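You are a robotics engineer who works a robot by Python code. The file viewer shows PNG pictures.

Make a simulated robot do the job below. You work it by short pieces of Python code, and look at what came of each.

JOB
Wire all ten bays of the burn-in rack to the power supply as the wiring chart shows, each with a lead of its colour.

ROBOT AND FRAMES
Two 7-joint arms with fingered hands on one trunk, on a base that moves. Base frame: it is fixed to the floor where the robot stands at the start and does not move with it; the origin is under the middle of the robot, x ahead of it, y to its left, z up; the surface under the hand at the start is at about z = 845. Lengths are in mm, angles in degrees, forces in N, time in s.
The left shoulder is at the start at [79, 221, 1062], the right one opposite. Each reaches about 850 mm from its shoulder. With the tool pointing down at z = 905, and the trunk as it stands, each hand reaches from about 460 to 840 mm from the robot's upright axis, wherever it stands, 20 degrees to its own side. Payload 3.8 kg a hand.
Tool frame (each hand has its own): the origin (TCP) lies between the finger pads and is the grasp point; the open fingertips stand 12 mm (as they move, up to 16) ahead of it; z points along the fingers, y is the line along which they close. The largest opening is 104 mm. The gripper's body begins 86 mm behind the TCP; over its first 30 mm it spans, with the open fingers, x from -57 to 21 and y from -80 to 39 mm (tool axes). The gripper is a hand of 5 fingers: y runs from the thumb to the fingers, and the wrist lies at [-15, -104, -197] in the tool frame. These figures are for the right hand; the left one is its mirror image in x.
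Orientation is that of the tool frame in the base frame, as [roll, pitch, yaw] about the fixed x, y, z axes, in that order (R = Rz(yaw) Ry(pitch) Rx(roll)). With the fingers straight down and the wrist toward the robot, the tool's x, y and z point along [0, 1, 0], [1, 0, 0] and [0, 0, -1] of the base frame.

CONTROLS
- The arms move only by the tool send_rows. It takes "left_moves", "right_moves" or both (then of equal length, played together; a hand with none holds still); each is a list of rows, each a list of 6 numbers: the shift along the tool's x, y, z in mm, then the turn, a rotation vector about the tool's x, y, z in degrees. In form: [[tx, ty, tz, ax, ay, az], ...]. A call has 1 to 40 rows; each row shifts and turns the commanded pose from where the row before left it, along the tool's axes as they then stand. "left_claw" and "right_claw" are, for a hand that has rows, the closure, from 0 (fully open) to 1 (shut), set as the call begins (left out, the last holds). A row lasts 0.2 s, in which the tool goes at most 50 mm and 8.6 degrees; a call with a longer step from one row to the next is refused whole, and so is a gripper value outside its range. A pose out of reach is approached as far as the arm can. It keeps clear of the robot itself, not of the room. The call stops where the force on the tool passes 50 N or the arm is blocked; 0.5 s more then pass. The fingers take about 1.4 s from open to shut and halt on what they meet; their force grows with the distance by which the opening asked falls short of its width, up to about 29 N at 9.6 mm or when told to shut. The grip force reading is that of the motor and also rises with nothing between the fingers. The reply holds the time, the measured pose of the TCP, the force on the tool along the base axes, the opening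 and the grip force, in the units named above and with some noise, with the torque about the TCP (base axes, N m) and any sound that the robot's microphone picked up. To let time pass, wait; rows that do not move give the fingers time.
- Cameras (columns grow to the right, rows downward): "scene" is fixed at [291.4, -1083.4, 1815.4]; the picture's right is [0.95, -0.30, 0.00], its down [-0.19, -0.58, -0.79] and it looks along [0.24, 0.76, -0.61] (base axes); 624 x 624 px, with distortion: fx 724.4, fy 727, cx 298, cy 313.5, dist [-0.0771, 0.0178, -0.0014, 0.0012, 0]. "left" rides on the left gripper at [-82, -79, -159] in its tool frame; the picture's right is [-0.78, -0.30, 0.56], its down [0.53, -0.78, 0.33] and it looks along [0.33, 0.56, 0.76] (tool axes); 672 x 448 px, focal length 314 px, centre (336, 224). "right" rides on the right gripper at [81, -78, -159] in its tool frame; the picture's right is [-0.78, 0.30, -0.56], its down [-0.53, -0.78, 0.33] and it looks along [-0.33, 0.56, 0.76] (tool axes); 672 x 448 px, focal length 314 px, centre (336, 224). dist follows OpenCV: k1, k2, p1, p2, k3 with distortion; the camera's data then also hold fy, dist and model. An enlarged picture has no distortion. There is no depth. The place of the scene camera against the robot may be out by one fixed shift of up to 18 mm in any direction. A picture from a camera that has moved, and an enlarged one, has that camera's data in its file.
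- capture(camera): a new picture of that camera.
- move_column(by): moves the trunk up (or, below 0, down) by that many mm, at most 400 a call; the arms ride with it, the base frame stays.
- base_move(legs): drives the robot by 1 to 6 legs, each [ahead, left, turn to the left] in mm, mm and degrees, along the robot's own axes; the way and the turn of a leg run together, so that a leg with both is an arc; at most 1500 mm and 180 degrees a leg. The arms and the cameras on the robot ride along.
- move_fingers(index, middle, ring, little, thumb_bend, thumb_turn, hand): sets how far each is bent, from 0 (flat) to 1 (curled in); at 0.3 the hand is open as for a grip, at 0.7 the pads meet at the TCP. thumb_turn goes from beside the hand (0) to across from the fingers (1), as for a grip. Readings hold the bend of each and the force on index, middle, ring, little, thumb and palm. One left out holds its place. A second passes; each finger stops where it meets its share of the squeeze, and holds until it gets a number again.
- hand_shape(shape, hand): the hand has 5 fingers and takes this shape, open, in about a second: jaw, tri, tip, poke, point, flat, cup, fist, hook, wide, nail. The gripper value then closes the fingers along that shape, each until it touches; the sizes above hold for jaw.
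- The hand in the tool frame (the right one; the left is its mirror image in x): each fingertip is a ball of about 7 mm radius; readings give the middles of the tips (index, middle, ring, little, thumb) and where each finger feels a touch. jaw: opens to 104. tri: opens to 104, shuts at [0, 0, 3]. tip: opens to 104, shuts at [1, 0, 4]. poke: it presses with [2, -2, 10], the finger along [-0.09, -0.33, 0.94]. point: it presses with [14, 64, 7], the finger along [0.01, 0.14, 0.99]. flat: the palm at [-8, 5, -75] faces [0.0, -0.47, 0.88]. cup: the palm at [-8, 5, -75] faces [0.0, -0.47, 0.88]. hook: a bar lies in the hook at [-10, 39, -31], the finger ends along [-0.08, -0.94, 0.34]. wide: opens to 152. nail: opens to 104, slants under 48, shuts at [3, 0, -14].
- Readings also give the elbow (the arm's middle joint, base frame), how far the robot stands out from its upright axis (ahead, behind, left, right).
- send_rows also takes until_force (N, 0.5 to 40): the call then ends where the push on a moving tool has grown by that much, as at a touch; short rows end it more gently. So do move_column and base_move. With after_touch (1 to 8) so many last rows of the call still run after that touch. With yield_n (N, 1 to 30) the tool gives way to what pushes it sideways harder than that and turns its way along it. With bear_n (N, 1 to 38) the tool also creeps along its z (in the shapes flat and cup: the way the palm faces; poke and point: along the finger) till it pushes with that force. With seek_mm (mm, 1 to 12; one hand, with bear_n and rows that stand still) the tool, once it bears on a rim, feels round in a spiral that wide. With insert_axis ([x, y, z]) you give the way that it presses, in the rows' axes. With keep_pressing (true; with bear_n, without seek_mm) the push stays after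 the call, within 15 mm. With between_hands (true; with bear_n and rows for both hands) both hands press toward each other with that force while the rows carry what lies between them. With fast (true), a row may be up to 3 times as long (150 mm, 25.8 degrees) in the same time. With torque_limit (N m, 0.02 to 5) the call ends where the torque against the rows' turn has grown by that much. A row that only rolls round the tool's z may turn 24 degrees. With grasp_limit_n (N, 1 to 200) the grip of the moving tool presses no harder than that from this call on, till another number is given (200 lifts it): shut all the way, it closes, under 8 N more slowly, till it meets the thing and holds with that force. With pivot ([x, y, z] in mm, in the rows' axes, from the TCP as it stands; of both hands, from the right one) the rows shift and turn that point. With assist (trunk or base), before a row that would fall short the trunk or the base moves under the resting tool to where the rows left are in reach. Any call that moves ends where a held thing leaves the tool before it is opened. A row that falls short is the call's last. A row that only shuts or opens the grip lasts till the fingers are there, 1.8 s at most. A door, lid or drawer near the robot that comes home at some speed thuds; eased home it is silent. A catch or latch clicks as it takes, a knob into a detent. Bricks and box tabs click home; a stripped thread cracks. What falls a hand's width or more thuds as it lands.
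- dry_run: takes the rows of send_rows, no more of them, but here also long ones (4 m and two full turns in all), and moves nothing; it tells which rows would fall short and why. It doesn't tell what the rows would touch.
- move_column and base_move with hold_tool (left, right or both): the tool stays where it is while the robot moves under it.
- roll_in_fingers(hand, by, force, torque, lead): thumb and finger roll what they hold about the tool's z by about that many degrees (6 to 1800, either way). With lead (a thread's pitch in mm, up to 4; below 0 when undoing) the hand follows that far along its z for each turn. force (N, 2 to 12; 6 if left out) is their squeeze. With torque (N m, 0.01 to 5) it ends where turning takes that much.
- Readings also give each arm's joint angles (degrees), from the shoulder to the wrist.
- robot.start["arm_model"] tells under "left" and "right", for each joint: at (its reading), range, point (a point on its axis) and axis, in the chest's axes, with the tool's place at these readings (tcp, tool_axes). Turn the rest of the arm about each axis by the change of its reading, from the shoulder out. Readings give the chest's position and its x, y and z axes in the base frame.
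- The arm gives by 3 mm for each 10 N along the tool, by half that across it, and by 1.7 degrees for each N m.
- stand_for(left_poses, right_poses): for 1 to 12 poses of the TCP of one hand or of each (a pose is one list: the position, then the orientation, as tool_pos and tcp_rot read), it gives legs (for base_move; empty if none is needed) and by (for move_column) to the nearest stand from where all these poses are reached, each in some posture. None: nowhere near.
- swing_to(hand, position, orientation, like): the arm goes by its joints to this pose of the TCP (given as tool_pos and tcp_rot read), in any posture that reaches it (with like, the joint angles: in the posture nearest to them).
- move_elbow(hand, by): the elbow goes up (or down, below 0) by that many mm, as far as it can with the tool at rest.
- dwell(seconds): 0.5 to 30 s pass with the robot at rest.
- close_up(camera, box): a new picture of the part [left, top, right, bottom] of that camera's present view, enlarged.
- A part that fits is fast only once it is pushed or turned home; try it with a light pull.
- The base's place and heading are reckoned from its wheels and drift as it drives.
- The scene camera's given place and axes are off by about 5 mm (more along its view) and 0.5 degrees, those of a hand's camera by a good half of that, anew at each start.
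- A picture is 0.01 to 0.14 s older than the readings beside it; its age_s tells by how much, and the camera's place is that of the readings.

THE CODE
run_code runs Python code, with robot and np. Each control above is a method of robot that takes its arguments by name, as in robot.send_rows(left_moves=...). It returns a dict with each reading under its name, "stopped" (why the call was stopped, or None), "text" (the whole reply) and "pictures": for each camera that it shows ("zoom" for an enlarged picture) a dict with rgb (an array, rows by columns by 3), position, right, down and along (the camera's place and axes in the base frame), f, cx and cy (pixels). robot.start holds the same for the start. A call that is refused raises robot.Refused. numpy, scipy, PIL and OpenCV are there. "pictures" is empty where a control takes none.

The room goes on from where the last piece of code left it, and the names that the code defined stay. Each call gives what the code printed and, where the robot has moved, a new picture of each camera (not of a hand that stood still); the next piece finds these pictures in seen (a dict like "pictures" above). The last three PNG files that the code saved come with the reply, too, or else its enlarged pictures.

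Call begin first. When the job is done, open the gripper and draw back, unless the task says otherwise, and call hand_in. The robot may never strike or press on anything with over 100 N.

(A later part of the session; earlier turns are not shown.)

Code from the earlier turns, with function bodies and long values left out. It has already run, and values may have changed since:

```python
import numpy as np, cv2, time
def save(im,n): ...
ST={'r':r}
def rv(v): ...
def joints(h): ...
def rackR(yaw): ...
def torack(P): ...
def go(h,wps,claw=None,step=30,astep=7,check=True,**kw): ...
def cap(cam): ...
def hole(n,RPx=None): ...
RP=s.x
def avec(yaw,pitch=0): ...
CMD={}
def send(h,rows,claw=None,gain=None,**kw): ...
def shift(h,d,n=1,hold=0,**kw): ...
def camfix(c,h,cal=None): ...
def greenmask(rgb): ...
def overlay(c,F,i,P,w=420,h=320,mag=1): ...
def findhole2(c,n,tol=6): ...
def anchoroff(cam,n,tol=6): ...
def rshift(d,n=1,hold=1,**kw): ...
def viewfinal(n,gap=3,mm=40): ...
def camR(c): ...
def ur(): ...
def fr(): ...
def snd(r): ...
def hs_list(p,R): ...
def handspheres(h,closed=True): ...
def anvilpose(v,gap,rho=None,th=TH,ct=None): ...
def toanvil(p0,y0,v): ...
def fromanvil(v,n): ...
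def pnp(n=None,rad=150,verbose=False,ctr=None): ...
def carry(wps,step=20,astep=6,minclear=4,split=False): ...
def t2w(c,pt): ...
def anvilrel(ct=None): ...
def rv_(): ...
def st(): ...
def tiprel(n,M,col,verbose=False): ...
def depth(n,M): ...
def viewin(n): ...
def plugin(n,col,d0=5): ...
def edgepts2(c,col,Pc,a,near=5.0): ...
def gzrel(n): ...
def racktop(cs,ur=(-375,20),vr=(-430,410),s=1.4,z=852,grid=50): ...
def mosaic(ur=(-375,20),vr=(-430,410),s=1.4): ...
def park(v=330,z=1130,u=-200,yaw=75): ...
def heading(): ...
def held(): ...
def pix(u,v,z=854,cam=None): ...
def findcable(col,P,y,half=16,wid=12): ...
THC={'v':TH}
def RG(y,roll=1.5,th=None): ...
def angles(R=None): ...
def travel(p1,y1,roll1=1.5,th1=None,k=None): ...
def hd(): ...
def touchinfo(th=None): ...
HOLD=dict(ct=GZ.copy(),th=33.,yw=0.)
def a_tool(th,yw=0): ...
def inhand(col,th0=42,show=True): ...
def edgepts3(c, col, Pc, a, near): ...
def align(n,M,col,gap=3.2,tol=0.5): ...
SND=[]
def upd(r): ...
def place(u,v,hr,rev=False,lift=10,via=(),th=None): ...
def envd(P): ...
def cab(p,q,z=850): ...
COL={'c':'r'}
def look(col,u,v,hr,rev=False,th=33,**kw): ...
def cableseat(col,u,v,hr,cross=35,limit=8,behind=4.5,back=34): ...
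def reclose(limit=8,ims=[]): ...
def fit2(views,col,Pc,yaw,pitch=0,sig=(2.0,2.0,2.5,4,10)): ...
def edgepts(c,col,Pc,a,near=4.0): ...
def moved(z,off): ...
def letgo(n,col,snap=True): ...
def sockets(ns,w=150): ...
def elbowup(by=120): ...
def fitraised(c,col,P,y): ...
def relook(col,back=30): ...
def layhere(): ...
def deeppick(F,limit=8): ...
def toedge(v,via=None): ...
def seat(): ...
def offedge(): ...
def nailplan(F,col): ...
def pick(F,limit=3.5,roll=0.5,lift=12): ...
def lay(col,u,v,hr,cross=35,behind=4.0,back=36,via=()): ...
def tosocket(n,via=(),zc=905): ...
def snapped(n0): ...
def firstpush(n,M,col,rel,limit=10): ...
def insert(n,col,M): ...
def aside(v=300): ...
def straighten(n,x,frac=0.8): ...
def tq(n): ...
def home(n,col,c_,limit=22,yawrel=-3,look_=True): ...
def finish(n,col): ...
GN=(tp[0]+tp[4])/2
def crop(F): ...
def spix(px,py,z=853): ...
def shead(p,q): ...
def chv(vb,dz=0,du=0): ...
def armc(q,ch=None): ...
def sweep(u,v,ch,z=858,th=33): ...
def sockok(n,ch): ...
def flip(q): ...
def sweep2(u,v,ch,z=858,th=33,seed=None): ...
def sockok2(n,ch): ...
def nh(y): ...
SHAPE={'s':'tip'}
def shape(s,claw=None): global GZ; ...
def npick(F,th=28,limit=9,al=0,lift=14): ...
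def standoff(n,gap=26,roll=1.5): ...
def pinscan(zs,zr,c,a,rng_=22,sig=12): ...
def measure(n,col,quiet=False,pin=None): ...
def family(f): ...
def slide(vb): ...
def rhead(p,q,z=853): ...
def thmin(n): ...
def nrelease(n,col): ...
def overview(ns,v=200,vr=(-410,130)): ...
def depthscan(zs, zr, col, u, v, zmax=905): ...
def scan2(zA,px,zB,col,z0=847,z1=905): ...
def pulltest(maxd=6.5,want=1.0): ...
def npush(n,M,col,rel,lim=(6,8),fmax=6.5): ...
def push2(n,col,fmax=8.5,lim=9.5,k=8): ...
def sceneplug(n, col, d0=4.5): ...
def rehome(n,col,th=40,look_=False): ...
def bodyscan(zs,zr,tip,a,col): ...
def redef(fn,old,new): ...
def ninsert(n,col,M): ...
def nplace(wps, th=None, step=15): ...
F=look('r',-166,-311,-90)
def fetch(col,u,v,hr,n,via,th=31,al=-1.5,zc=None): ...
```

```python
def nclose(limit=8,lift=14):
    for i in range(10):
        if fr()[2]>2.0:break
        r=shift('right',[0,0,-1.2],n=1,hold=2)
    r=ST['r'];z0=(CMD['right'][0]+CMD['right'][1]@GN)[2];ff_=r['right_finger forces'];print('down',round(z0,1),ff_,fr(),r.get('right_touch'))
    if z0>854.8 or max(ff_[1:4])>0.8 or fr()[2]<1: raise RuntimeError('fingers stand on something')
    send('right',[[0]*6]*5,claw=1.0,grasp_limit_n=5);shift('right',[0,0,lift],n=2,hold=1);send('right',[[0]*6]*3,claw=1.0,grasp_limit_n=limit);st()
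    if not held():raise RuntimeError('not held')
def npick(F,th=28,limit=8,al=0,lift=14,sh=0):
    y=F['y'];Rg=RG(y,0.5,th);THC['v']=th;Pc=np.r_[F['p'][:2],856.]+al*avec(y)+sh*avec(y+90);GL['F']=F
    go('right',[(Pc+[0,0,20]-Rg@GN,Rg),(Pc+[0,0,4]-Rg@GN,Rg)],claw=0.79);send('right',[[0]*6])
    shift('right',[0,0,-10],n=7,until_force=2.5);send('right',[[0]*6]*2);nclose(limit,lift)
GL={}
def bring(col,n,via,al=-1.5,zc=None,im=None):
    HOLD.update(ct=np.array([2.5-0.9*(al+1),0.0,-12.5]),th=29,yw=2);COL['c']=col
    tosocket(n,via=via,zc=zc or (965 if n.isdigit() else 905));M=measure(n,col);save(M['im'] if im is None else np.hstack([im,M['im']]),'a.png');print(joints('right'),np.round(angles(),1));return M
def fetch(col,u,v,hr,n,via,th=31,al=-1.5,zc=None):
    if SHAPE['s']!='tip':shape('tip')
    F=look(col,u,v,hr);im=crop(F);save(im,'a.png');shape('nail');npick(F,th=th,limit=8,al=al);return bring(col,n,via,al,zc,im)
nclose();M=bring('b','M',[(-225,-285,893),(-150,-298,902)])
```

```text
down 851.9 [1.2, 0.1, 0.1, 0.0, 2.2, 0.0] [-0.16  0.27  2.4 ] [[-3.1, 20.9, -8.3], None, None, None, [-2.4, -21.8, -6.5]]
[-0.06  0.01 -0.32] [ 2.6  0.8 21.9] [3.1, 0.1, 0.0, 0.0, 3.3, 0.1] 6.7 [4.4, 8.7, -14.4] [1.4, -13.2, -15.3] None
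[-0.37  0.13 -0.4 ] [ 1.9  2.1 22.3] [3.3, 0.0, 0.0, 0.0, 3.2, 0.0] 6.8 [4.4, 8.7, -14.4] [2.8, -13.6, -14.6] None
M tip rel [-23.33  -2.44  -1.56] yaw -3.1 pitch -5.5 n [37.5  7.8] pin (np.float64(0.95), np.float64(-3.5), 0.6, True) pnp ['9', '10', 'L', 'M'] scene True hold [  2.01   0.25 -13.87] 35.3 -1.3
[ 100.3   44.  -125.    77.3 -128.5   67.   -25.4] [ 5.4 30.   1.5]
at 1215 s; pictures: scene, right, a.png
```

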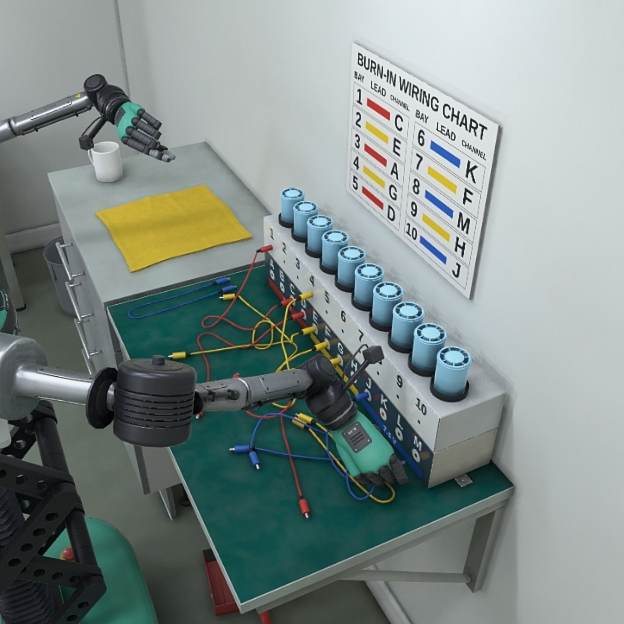

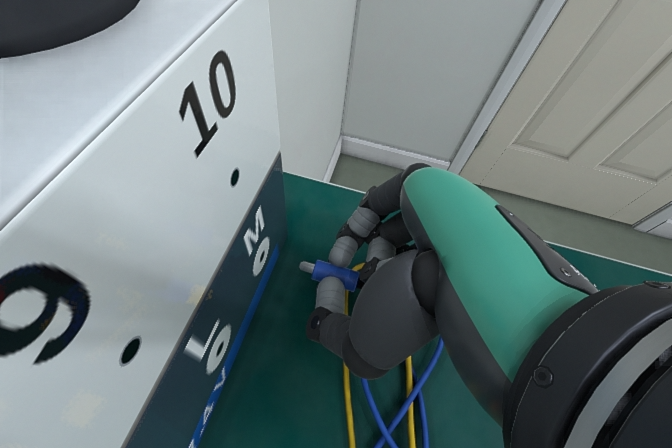

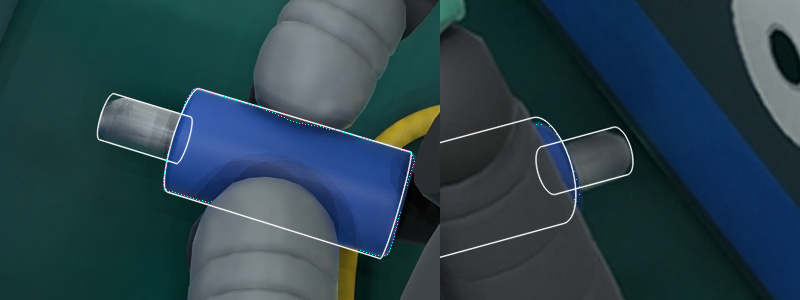

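```python
ninsert('M','b',M);overview(['M'],100,(-410,130))
```

```text
align [[-6.4, 0.8, 0.4], [-4.3, -0.2, 0.7], [-3.0, -0.6, 0.4], [-2.7, -0.5, -0.6], [-3.0, 0.9, -1.0], [-3.0, 0.3, -0.1]]
pitch 0.2 turned 6.7 lifted 0.0
   ([-2.0, -0.9, 0.1], [5.2, 1.5, 21.8], [-19.0, 2.0, 1.6])
   ([-2.0, -0.7, -0.0], [4.1, 0.7, 21.8], [-17.6, 2.0, 4.4])
   ([-4.1, -0.9, 0.1], [4.9, 3.3, 20.7], [-16.8, 1.3, 4.2])
   ([-4.7, 0.1, -0.3], [4.7, 3.5, 20.7], [-16.1, 1.0, 5.0])
   ([-5.9, -0.9, 0.5], [4.6, 3.2, 20.7], [-15.4, 1.2, 4.8])
   ([-5.6, -0.4, -0.4], [6.7, 3.7, 20.7], [-13.4, 1.2, 5.4])
   ([-5.6, 0.1, -0.0], [5.8, 3.4, 22.0], [-11.2, 1.4, 5.3])
   ([-6.1, 0.6, -1.6], [6.1, 4.6, 22.0], [-10.2, 1.2, 5.7])
   ([-5.6, -0.5, -1.2], [6.0, 5.0, 22.0], [-9.1, 1.4, 6.0])
depth [7.77 6.09 1.89]
pull test True [-2.4, -1.9, -0.1, 1.2, 1.6]
scene sees plug 1.0
half in [ 3.91  3.18 -0.38] [-17.76  -1.1    0.13]
regrip [-1.3 -2.3 19.3] T0 [-12. -10. -71.] snap False
    ([-5.0, 0.7, 0.2], [-3.0, -31.0], 2.9)
    ([-7.9, 0.1, -0.2], [5.0, -16.0], 2.9)
    ([-11.1, 0.0, 0.1], [25.0, -15.0], 2.9)
    ([-13.0, 0.2, 0.2], [33.0, 17.0], 2.9)
    ([-14.8, 1.1, 0.2], [25.0, -40.0], 2.9)
    ([-16.7, 2.1, 0.1], [29.0, -62.0], 2.9)
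    ([-17.6, 2.0, -0.1], [32.0, -60.0], 2.9)
    ([-15.0, 1.6, 0.0], [-22.0, -142.0], 6.1)
    ([-13.6, 0.0, -0.3], [-11.0, -93.0], 5.5)
    ([-12.4, 0.5, -0.7], [-17.0, -78.0], 5.9)
Traceback (most recent call last):
  File "code173", line 1, in <module>
    ninsert('M','b',M);overview(['M'],100,(-410,130))
    ~~~~~~~^^^^^^^^^^^
  File "code165", line 13, in ninsert
    rshift([-10,0,12],n=1,hold=0);rshift([-25,0,16],n=1,hold=0);rehome(n,col)
                                                                ~~~~~~^^^^^^^
  File "code160", line 13, in rehome
    home(n,col,c_,look_=look_)
    ~~~~^^^^^^^^^^^^^^^^^^^^^^
  File "code108", line 20, in home
    if not snapped(n0): save(viewin(n),'a.png');raise RuntimeError('no snap')
                                                ^^^^^^^^^^^^^^^^^^^^^^^^^^^^^
RuntimeError: no snap
at 1256 s; pictures: scene, right, a.png
```

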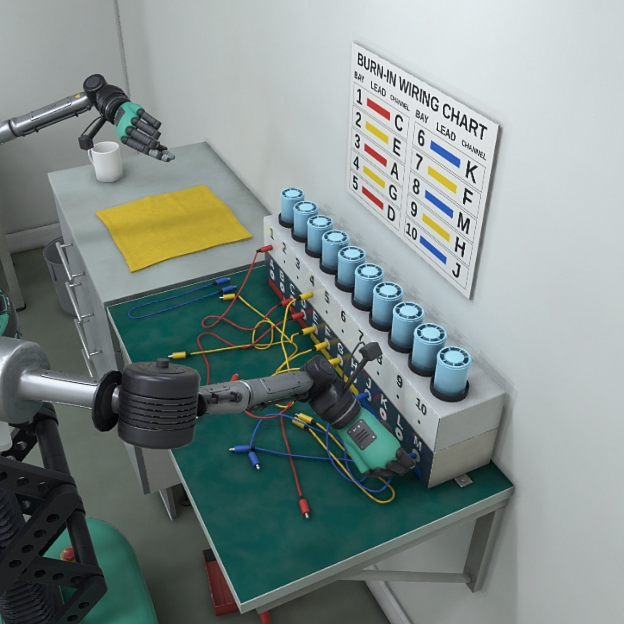

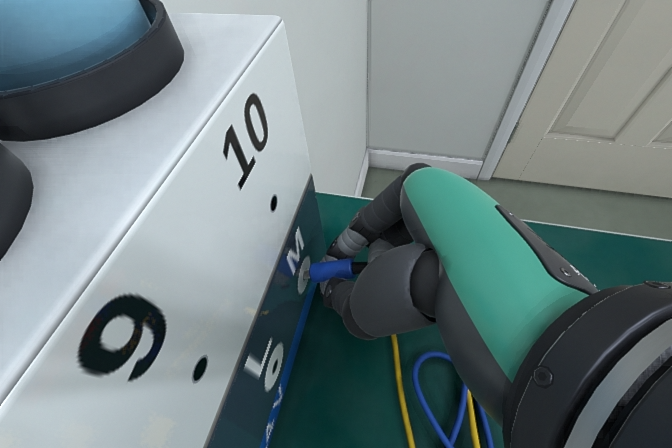

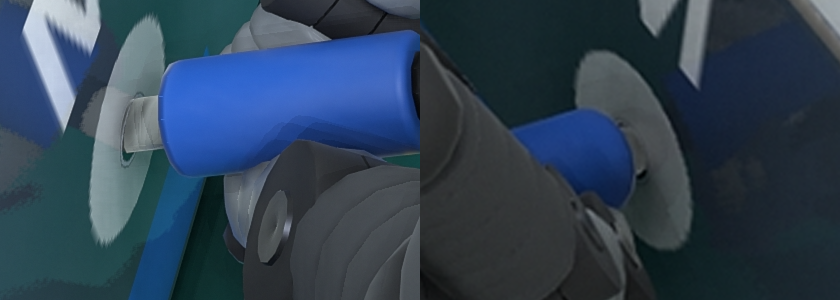

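```python
n0=len(SND);rshift([-4,0,-1],n=2,hold=1,grasp_limit_n=4);print(fr());send('right',[[0]*6]*3,claw=0.82);print(fr())
x,im,c_=plugin('M','b',4.5);print(x,gzrel('M'),torack(c_)-torack(hole('M')),SND[n0:]);save(np.hstack([im,viewin('M')]),'a.png')
```

```text
[-3.33 -0.77  0.4 ]
[-1.25 -0.04 -1.13]
[ 3.8  10.56  0.85] [-10.74   0.78  -1.39] [-17.56  -3.63  -0.29] []
at 1259 s; pictures: scene, right, a.png
```

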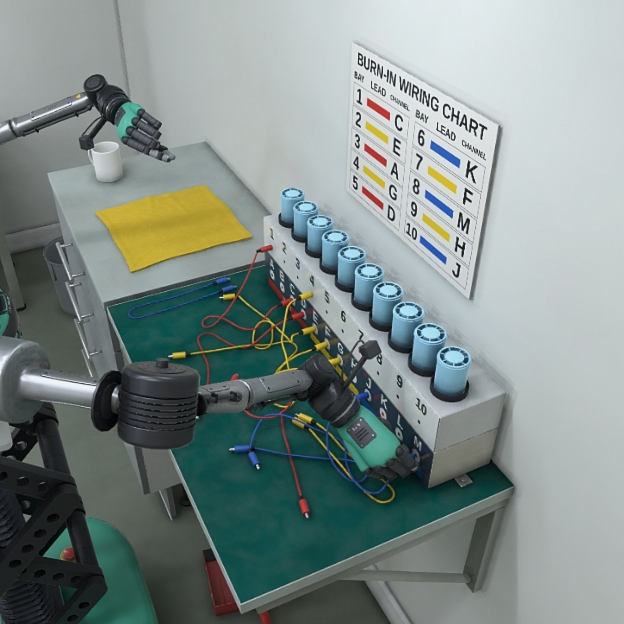

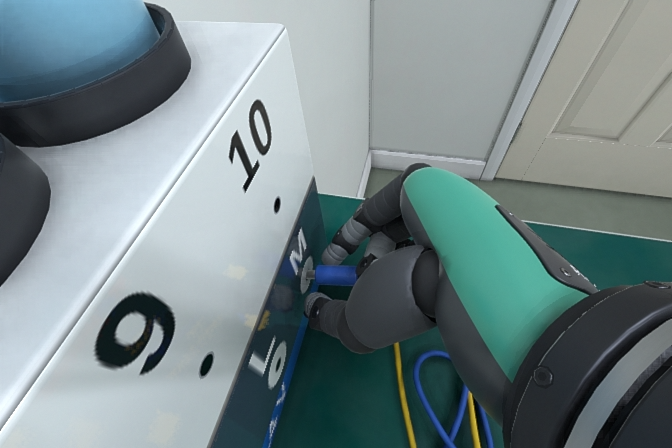

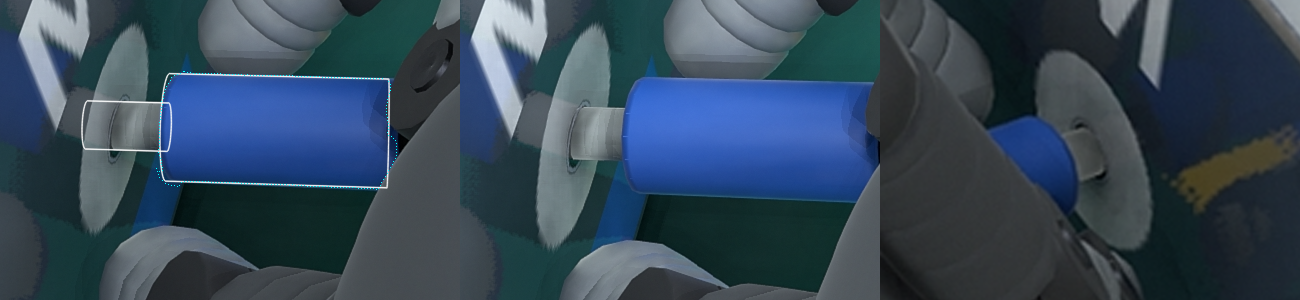

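```python
rshift([-10.5,-2.5,2.0],n=3,hold=2);x,im,c_=plugin('M','b',4);print(x,gzrel('M'),torack(c_)-torack(hole('M')),fr());v0=viewin('M')
send('right',[[0]*6]*5,claw=1.0,grasp_limit_n=8);st();x,im2,c_=plugin('M','b',4);print(x,gzrel('M'),tq('M'))
save(np.hstack([im,v0[:,420:],im2]),'a.png')
```

```text
[ 3.53  9.57 -1.25] [-21.53  -1.87   1.12] [-17.89  -3.31   0.43] [-0.25 -0.07 -0.26]
[-0.39 -0.06 -0.13] [-4.2 -2.2 22.6] [3.5, 0.0, 0.0, 0.0, 3.3, 0.0] 4.5 [0.4, 10.6, 5.7] [-0.6, -12.0, 3.1] None
[ 3.84 11.67 -0.57] [-21.77  -1.92   1.2 ] [41.  0.  1.]
at 1262 s; pictures: scene, right, a.png
```

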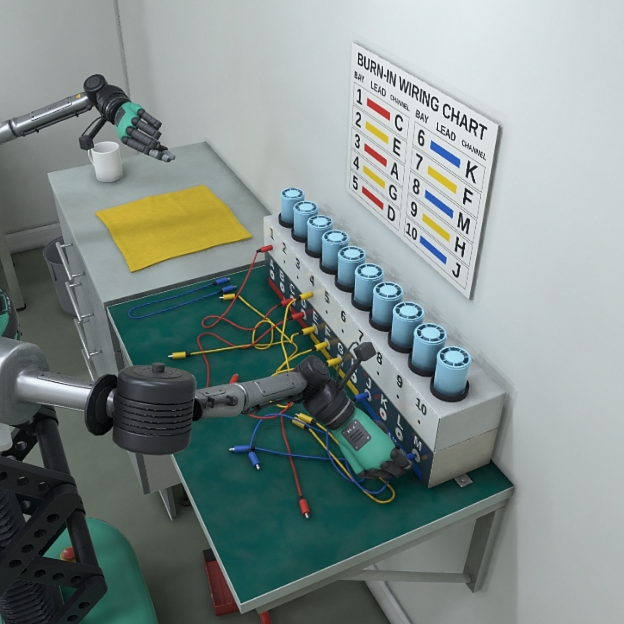

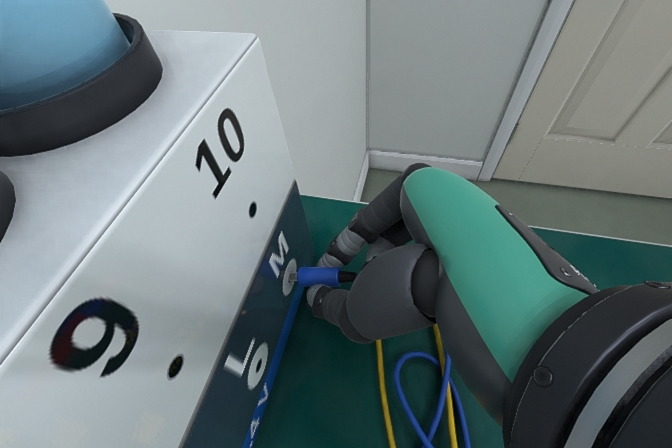

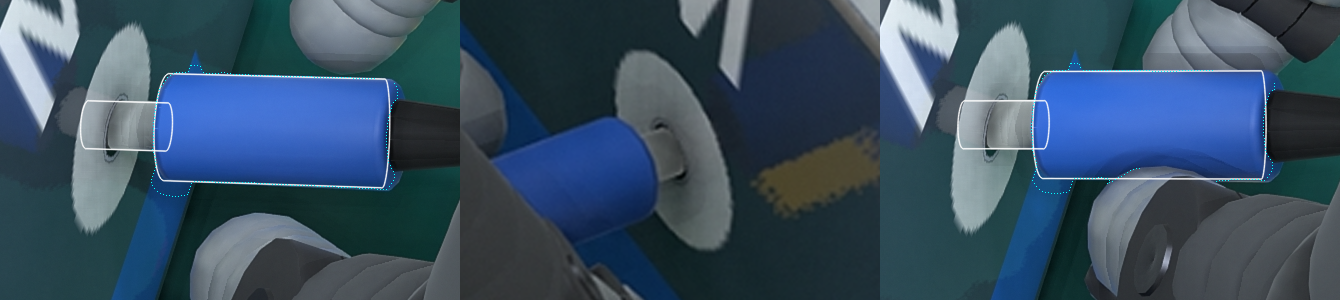

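```python
def centre(lim=7):
    for k in range(3):
        send('right',[[0]*6]*4,claw=1.0,grasp_limit_n=lim);ts=[touchinfo()]
        for j in range(2):send('right',[[0]*6]);ts.append(touchinfo())
        ts=[t for t in ts if t is not None]
        if not ts: return None
        t=np.mean(ts,0);m=t[:2].mean();print('   touch',np.round(t,1))
        if -0.7<m<1.1 or k==2:return m
        send('right',[[0]*6]*2,claw=0.85);rshift([0,0,float(np.clip(-1.4*(m-0.2),-4,4.5))],hold=1)
def drive(n,col,limit=22,look_=False,T0=np.zeros(3)):
    send('right',[[0]*6]*4,claw=1.0,grasp_limit_n=limit);t=touchinfo();n0=len(SND);log=[]
    for i in range(13):
        T=tq(n)-T0*0.5;f=fr();d=4.5 if i==0 and f[0]>-2 else 2.0 if f[0]>-13 else 0.7
        dv=np.clip(-T[2]/20*0.35,-1.5,1.5) if abs(T[2])>30 else 0;dz=np.clip(T[1]/20*0.3,-1.2,1.2) if abs(T[1])>40 else 0
        r=rshift([d,dv,dz],n=2 if i==0 else 1,hold=2);tp=r['right_fingertips'];ti=touchinfo()
        log.append((np.round(fr(),1).tolist(),tq(n).tolist()[1:],round(tp[0][0]-tp[4][0],1),np.array(ti).tolist()))
        if snapped(n0) or r['stopped'] or fr()[0]<-23 or not held() or ti is None or abs(ti[:2].mean())>3.2:break
    print('regrip',t,'snap',snapped(n0),'max',min(l[0][0] for l in log))
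    if look_ or not snapped(n0):
        for l in log:print('   ',l)
    if not snapped(n0): save(viewin(n),'a.png');raise RuntimeError('no snap')
    letgo(n,col)
def home(n,col,c_,limit=22,yawrel=-3,look_=True):
    cr=torack(c_)-torack(hole(n));tg=np.array([cr[0]-4.0,0.4*cr[1],0.4*cr[2]+0.5])
    for i in range(4):
        g=gzrel(n)
        if abs(g[0]-tg[0])<1.5 and np.hypot(*(g-tg)[1:])<0.8:break
        rshift((tg-g)*(0.95 if i==0 else 0.6),hold=1)
    T0=tq(n)
    if centre() is None: save(viewin(n),'a.png');raise RuntimeError('nothing in the fingers')
    drive(n,col,limit,look_,T0)
send('right',[[0]*6]*2,claw=0.85);rshift([0,0.5,4],hold=1);centre();x,im,c_=plugin('M','b',4);print(x,gzrel('M'),fr())
rshift([2.5,1.5,0],n=2,hold=2,grasp_limit_n=10);x,im2,c_=plugin('M','b',4);print(x,gzrel('M'),fr(),tq('M'),touchinfo());save(np.hstack([im,im2,viewin('M')[:,420:]]),'a.png')
```

```text
touch [-1.4  0.1 21.1]
[ 4.21 11.22  1.44] [-22.16  -1.58   5.38] [-0.16 -0.25  0.16]
[ 4.57 10.07  0.99] [-20.75  -0.17   5.06] [-3.8  -1.23  0.15] [ -1.   5. -48.] [-2.2 -0.2 21.2]
at 1267 s; pictures: scene, right, a.png
```

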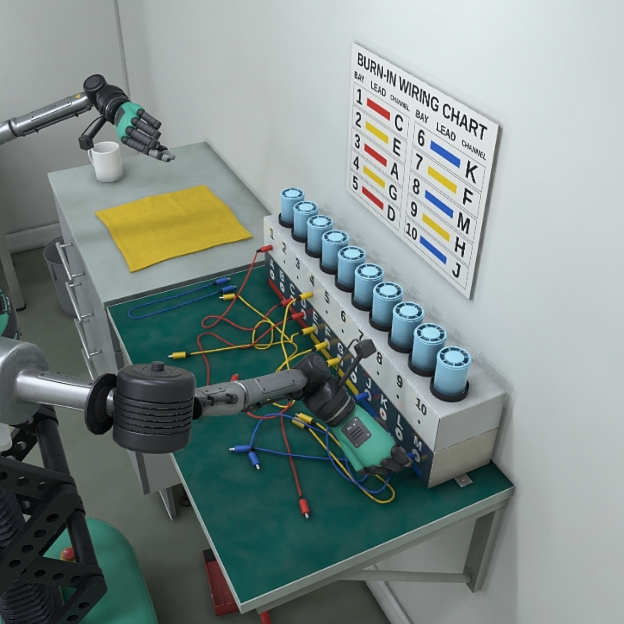

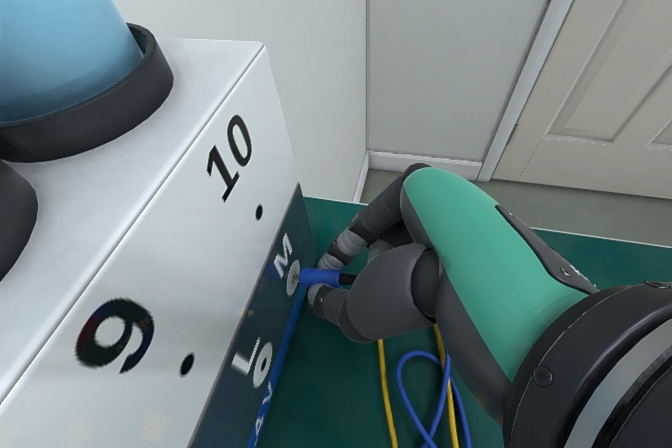

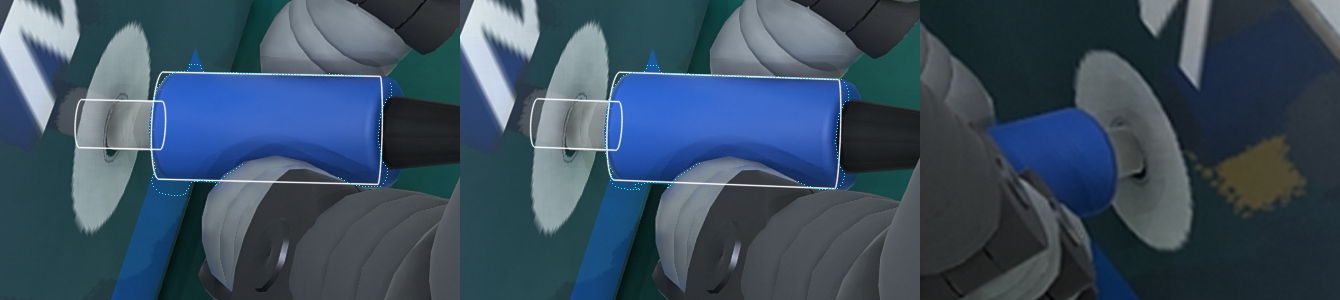

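```python
for i in range(3):
    rshift([0.3,-0.2,-1.8],n=1,hold=2);x,im2,c_=plugin('M','b',4);print(x,gzrel('M'),fr(),tq('M'),touchinfo())
save(np.hstack([im2,viewin('M')[:,420:]]),'a.png')
```

```text
[4.25 8.9  0.03] [-20.32  -0.63   3.47] [-4.54 -0.66  1.24] [-19.  -6.  -2.] [-1.2 -1.  21.3]
[ 3.69  6.98 -0.22] [-20.57  -0.62   1.96] [-4.06 -0.29  1.25] [ 57. -13.  -9.] [-1.4 -0.1 20.3]
[4.05 4.25 0.52] [-20.08  -0.25   0.15] [-4.79 -0.69  1.7 ] [-5.  5. 48.] [-1.7 -0.3 20.3]
at 1269 s; pictures: scene, right, a.png
```

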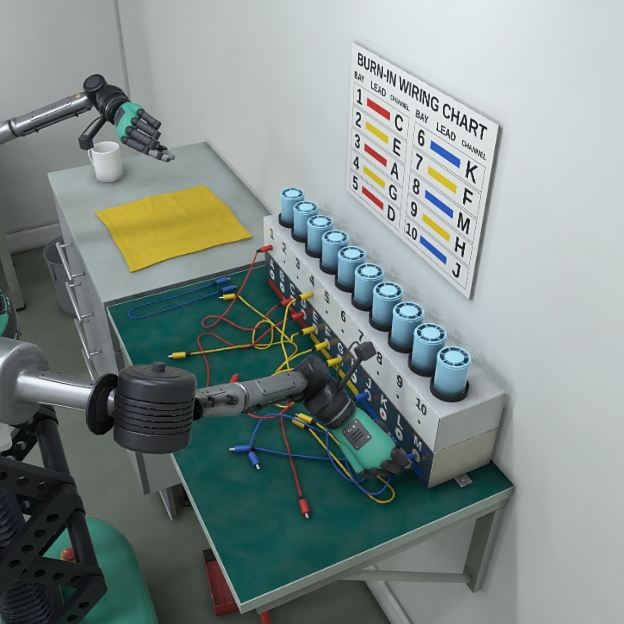

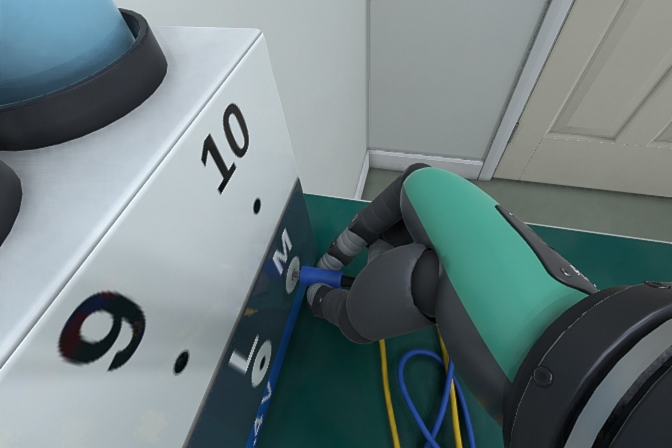

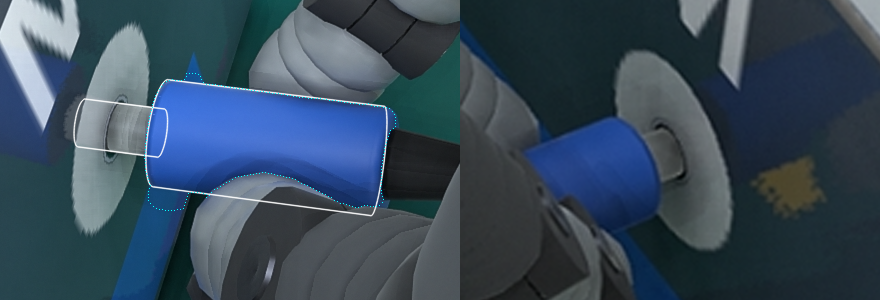

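```python
rshift([0.8,0,-1.5],n=1,hold=2);x,im2,c_=plugin('M','b',4);print(x,gzrel('M'),fr(),tq('M'),touchinfo())
rshift([-1.5,0,0],hold=0,grasp_limit_n=4);send('right',[[0]*6]*2,claw=0.85);rshift([-1,0,1.8],hold=1);x,im2,c_=plugin('M','b',4);print(x,gzrel('M'))
centre();drive('M','b',look_=True);overview(['M'],100,(-410,130))
```

```text
[3.68 2.96 0.42] [-19.56  -0.6   -1.54] [-5.16  0.36  1.31] [-21.  34. -32.] [-1.2  0.1 20.3]
[3.92 0.92 1.51] [-20.15  -0.08  -0.22]
   touch [-1.  -0.7 22.1]
   touch [ 0.5  1.3 21.9]
SOUND ['heard: snap']
regrip [ 0.8  0.4 18.6] snap True max -16.6
    ([-6.4, -0.4, 0.5], [-13.0, 4.0], 1.9, [2.1, 1.6, 21.1])
    ([-9.4, -1.2, 0.8], [35.0, -7.0], 3.3, [0.8, 0.5, 20.8])
    ([-12.1, -0.5, 1.0], [22.0, 11.0], 3.3, [2.0, 0.9, 20.8])
    ([-14.8, -0.3, 1.4], [52.0, 16.0], 3.3, [1.3, 0.9, 20.8])
    ([-16.6, -0.4, 0.5], [17.0, -17.0], 3.3, [0.5, 1.0, 20.8])
    ([-15.8, 0.5, 0.6], [29.0, -74.0], 7.6, [2.1, 0.2, 19.4])
    ([-13.3, -0.8, 3.1], [75.0, -72.0], 7.6, [1.4, 0.4, 19.4])
    ([-14.3, -2.6, 2.2], [77.0, -56.0], 7.6, [2.2, 0.2, 19.4])
    ([-15.4, -3.6, 1.6], [-4.0, -2.0], 7.5, [2.3, 0.3, 18.3])
    ([-16.3, -2.3, 2.0], [38.0, -22.0], 7.1, [0.7, -0.3, 18.7])
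    ([-7.8, -2.2, 5.7], [62.0, 10.0], -0.6, [6.7, 8.3, 10.0])
pull 1.8 then [ 8.62 -1.77  1.01]
at 1297 s; pictures: scene, right, a.png
```

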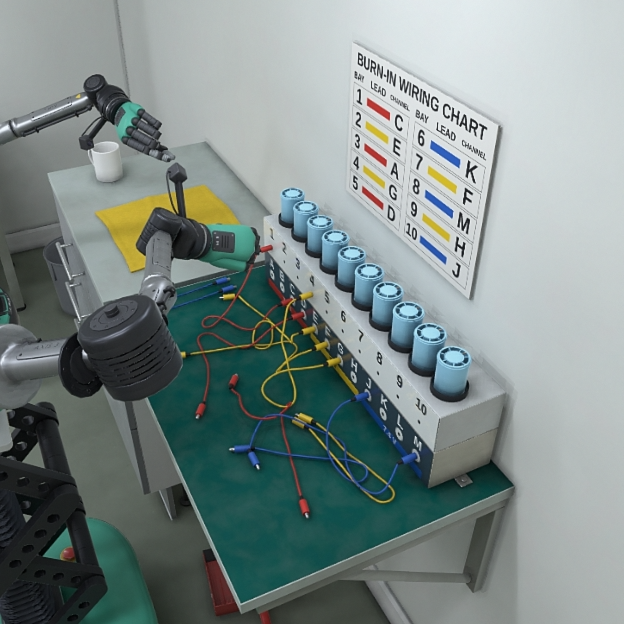

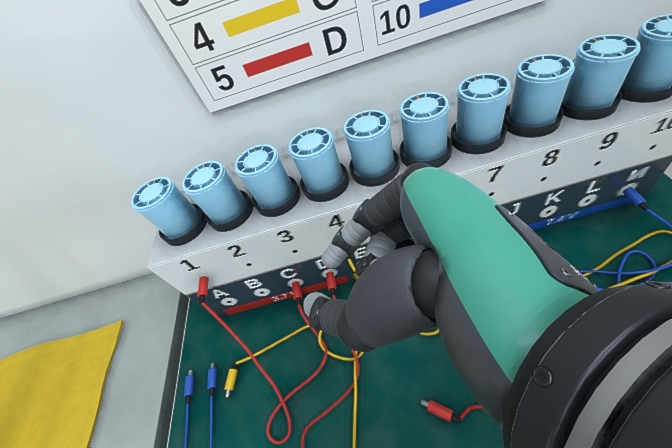

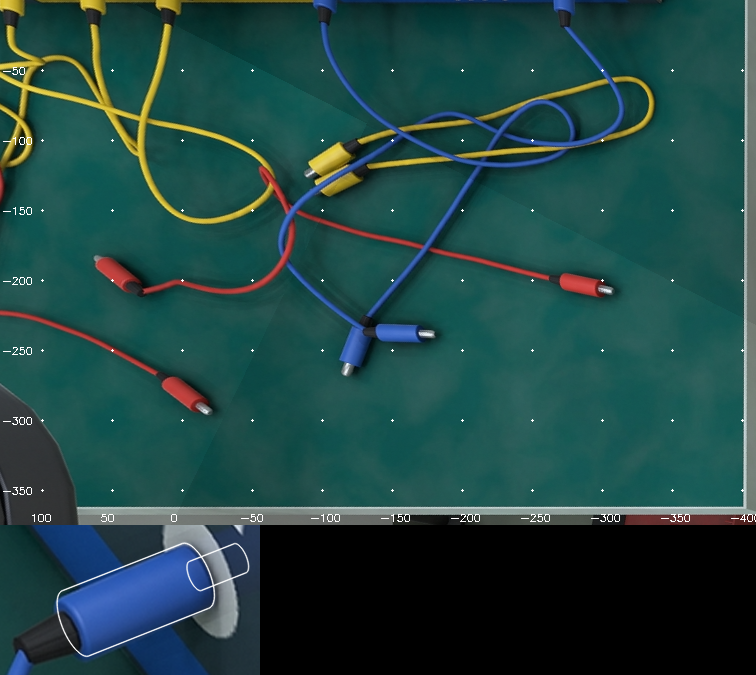

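```python
F=look('b',-237,-153,-90);ims=[crop(F)];pick(F);ok=place(-268,-78,-150,lift=14);print(ok)
family('A');F=look('b',-248,-123,158);ims.append(crop(F));save(np.hstack(ims),'a.png');print(joints('right'))
```

```text
look [-243.22 -159.24  853.  ] hand heading -86.0 inl 0.88
nails: along 0 open 20 shift 0 clear 10.6 between 0 raised 0.0
down z 858.1 [1.9, 0.0, 0.0, 0.0, 1.3, 0.0]
[-0.28  0.94 -0.3 ] [ 3.2  2.6 23.1] [2.7, 0.0, 0.0, 0.1, 2.6, 0.1] 6.1 [1.4, 9.0, 3.0] [0.3, -14.1, 3.0] None
True
swing 99 [[103.0, 94.0, -107.0, 104.0, -86.0, 36.0, 24.0], [103.0, 101.0, -64.0, 109.0, 5.0, 22.0, 25.0], [71.0, 104.0, -58.0, 124.0, 94.0, -46.0, 55.0]]
look [-250.81 -123.19  853.  ] hand heading 159.3 inl 0.9
nails: along 0 open 20 shift 0 clear 20 between 0 raised 0.0
[ 65.9  51.7 -68.8  69.9 121.5 -83.7 -47.4]
at 1332 s; pictures: scene, right, a.png
```

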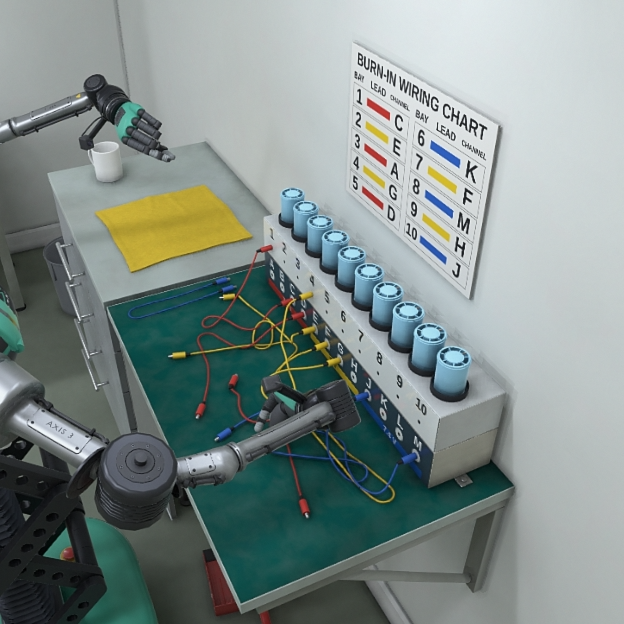

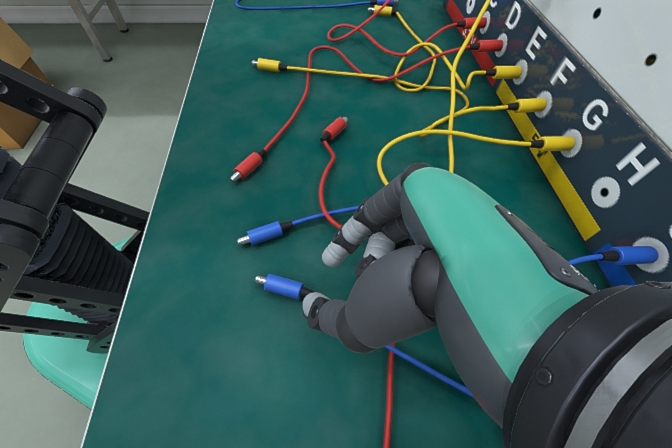

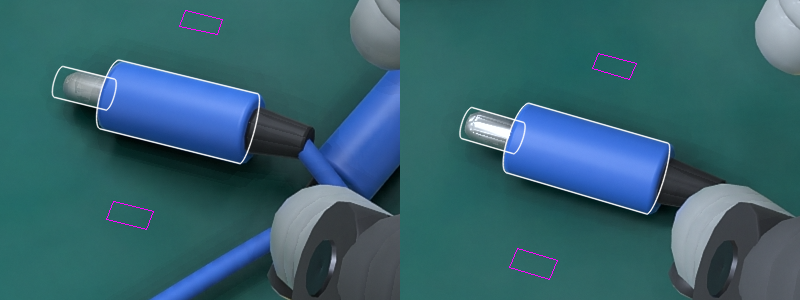

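```python
shape('nail');npick(F,th=31,al=-1.5);M=bring('b','10',[(-225,-175,895),(-180,-245,930),(-125,-290,960)])
```

```text
down 852.9 [2.3, 0.0, 0.0, 0.0, 0.0, 0.0] [-0.8   0.45  3.09] [[-3.5, 20.7, -8.3], None, None, None, None]
[ 0.5  -0.4  -0.04] [ 1.2  0.6 22.1] [3.2, 0.0, 0.1, 0.0, 3.4, 0.0] 6.5 [3.8, 9.3, -12.6] [1.7, -12.8, -14.9] None
[ 0.13 -0.05 -0.54] [ 1.9  2.9 23.1] [2.9, 0.1, 0.1, 0.0, 3.0, 0.0] 6.1 [4.0, 9.8, -13.9] [3.2, -13.3, -15.3] None
10 tip rel [-19.17  -0.15  -0.23] yaw -3.2 pitch -0.7 n [38.5  9. ] pin (np.float64(0.61), np.float64(15.0), -0.6, True) pnp ['9', '10', 'L'] scene True hold [  3.44   0.39 -11.04] 29.5 -1.8
[ 69.7  49.  -64.8  82.8  28.4 -89.8 129.8] [ 5.6 29.1  1.5]
at 1351 s; pictures: scene, right, a.png
```

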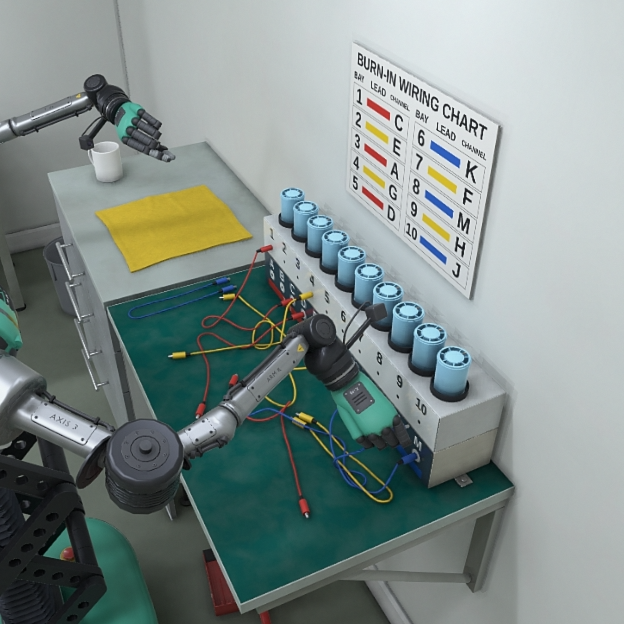

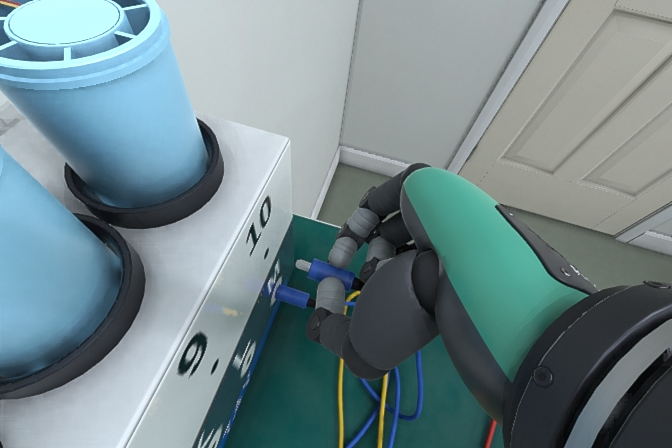

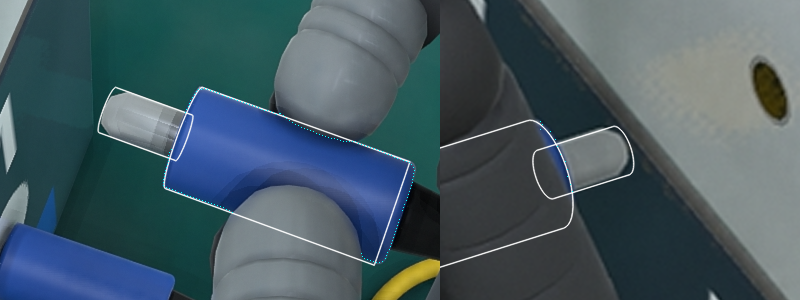

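```python
def npush(n,M,col,rel,lim=(8,10),fmax=7.0):
    n0=len(SND);bay=n.isdigit();log=[]
    r=rshift([-rel[0]+2.3,-0.5*rel[1],-0.5*rel[2]],n=5,hold=2,until_force=2.5)
    def rec(): log.append((np.round(fr(),1).tolist(),np.array(touchinfo()).tolist(),np.round(gzrel(n),1).tolist()))
    rec();a=camR(camfix(cap('right'),'right'))@M['a_c'];pit=np.degrees(np.arcsin(a[2]));want=float(np.clip(pit+5.0,0,13));turn=min(want,angles()[1]-(19 if bay else 27.5))
    if turn>0.5:
        w=rackR(RP[2])[:,1]*turn;p,R=CMD['right'];H=hole(n);go('right',[(H+rv(w)@(p-H),rv(w)@R)],step=2,astep=2,check=False)
    else: turn=0
    rshift([0.8,0,21.7*np.radians(want-turn)],n=2,hold=2);rec();print('pitch',round(pit,1),'turned',round(turn,1),'lifted',round(want-turn,1))
    for i in range(8):
        if not held() or fr()[0]<-fmax or snapped(n0) or (log[-1][2][0]>-12.5 and fr()[0]<-4.5):break
        f=fr();r=rshift([1.5,np.clip(0.3*f[1],-1,1),0.15+np.clip(0.2*f[2],-0.3,0.3)],n=1,hold=2,grasp_limit_n=lim[0] if f[0]>-4 else lim[1]);rec()
    for l in log:print('  ',l)
    x,im,c_=plugin(n,col,4);print('depth',x);GL['g']=log[-1][2]
    return x,im,c_
redef(ninsert,"if not snapped(n0) and held() and x[0]<4.3:","if not snapped(n0) and held() and x[0]<3.9 and GL['g'][0]<-13.5:")
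redef(home,"    if centre() is None: save(viewin(n),'a.png');raise RuntimeError('nothing in the fingers')","""    m=centre()
    if m is None: save(viewin(n),'a.png');raise RuntimeError('nothing in the fingers')
    g=gzrel(n);d=np.array([2.0,-0.6*g[1],-0.6*(g[2]-0.5-1.5*m)]);print('   pinch at',g);rshift(d,n=2,hold=1,grasp_limit_n=10)""")
ninsert('10','b',M);overview(['10'],100,(-410,130))
```

```text
align [[-6.9, -0.1, -1.0], [-3.6, 0.2, 1.2], [-3.4, -0.6, 0.0], [-4.2, 0.7, -0.6], [-3.6, -0.7, -0.1]]
pitch 0.3 turned 5.3 lifted 0.0
   ([-2.2, -0.5, -0.1], [2.0, 2.2, 23.1], [-21.9, 2.0, 2.6])
   ([-1.7, -0.1, 0.1], [3.9, 2.5, 23.1], [-20.8, 1.9, 5.6])
   ([-2.3, 0.5, 0.4], [5.8, 4.6, 23.1], [-19.0, 2.0, 4.7])
   ([-2.6, -0.3, -0.0], [5.7, 5.6, 23.1], [-18.3, 1.9, 3.8])
   ([-4.4, 0.5, -0.3], [5.4, 5.5, 23.1], [-17.2, 1.6, 5.7])
   ([-5.1, 0.2, 0.0], [5.2, 6.0, 21.8], [-15.2, 1.8, 3.6])
   ([-4.4, -0.7, -0.4], [6.6, 5.2, 21.9], [-13.8, 1.5, 4.5])
   ([-5.5, -0.9, 0.2], [7.2, 5.1, 21.9], [-17.4, 2.6, 7.6])
   ([-5.3, -1.0, -0.4], [6.9, 6.0, 21.3], [-11.0, 1.5, 5.0])
depth [5.53 4.5  6.48]
pull test True [-2.1, 0.0, 2.0]
scene sees plug 0.83
half in [ 4.4   3.3  -0.79] [-17.26  -1.12   0.27]
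   touch [-2.9 -2.1 21.6]
   touch [-0.5  1.9 22. ]
   pinch at [-21.    -0.29   3.8 ]
SOUND ['heard: snap']
regrip [-0.8  1.2 19.9] snap True max -13.2
pull 4.9 then [9.2  0.48 2.23]
at 1402 s; pictures: scene, right, a.png
```

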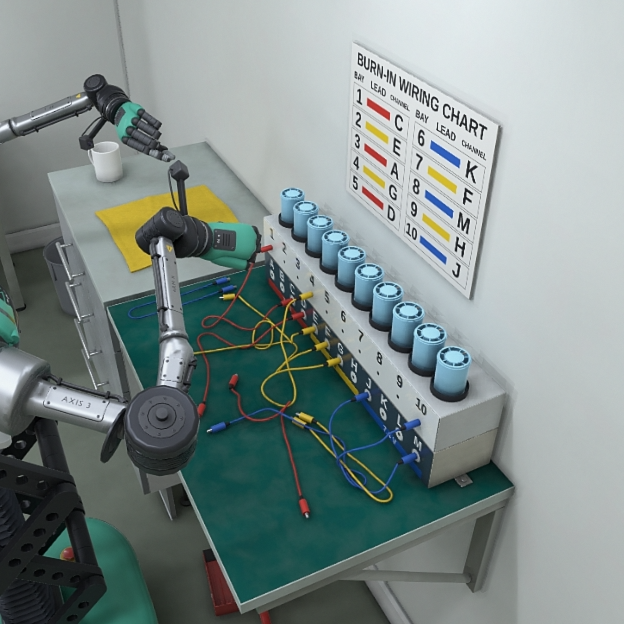

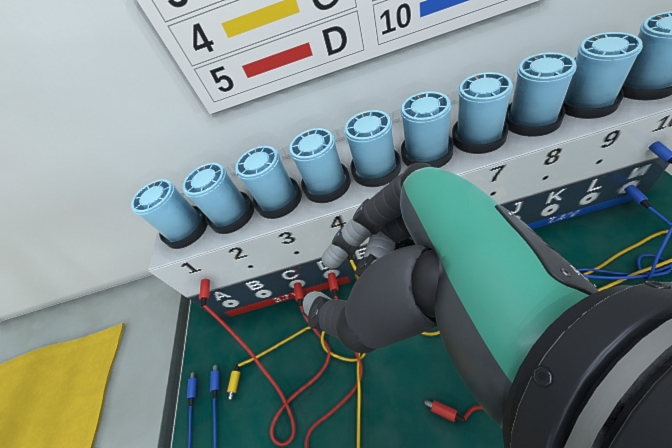

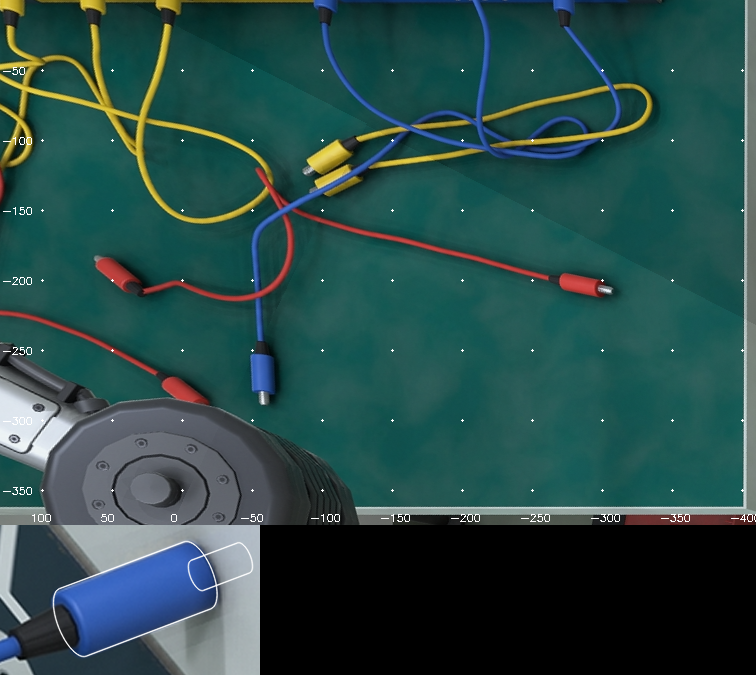

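```python
family('B');F=look('r',-194,46,42);im=crop(F);print(joints('right'));save(im,'a.png')
```

```text
swing 110 [[125.0, 100.0, -94.0, 136.0, -5.0, 26.0, 21.0], [119.0, 69.0, -118.0, 121.0, -54.0, 74.0, 6.0], [133.0, 60.0, -122.0, 125.0, -111.0, 112.0, -5.0]]
look [-199.77   43.02  853.  ] hand heading 54.4 inl 0.86
nails: along 0 open 20 shift 0 clear 20 between 0 raised 0.0
[ 107.5   32.1 -128.5  126.2 -147.8   79.1   -8.9]
at 1414 s; pictures: scene, right, a.png
```

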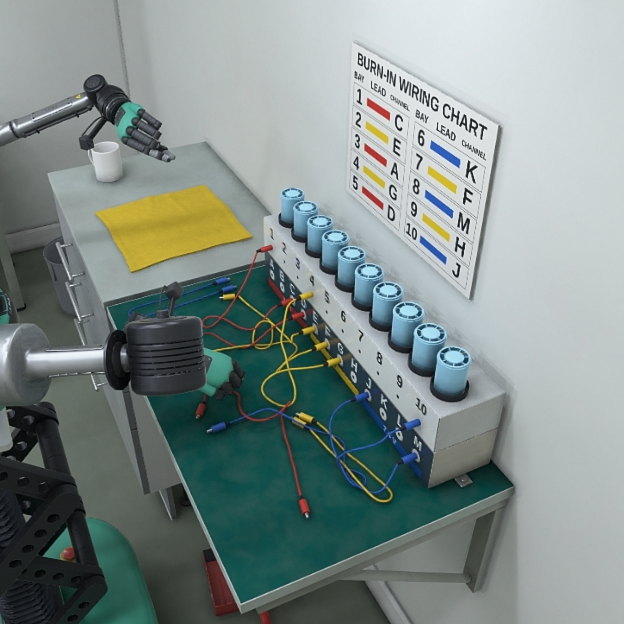

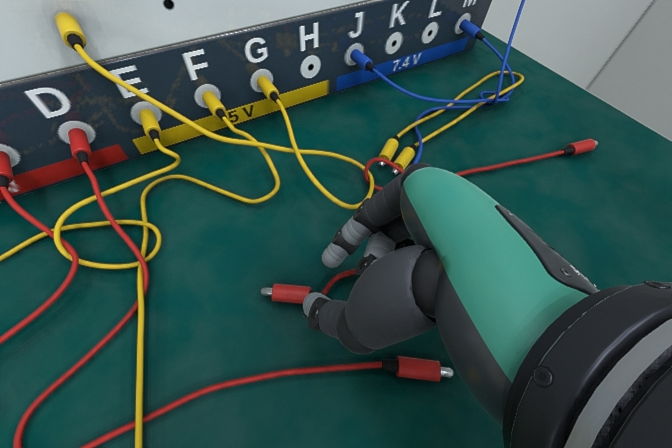

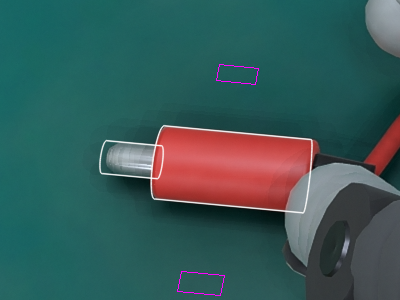

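```python
shape('nail');npick(F,th=20,limit=8)
nplace([(-215,20,895,25),(-245,-40,905,-30),(-265,-120,895,-85),(-268,-180,872,-110)],th=22)
overview(['10'],100,(-410,130))
```

```text
down 851.5 [1.3, 0.0, 0.0, 0.1, 1.0, 0.1] [ 0.63 -1.01  2.61] [[-3.6, 19.8, -7.8], None, None, None, [-1.3, -21.7, -7.5]]
[ 0.04 -0.27  0.11] [ 1.2  1.1 21.2] [3.3, 0.0, 0.0, 0.1, 3.4, 0.0] 7.0 [4.5, 8.7, -13.8] [3.1, -12.5, -15.1] None
placed True [0.45 0.34 0.3 ]
at 1443 s; pictures: scene, right, a.png
```

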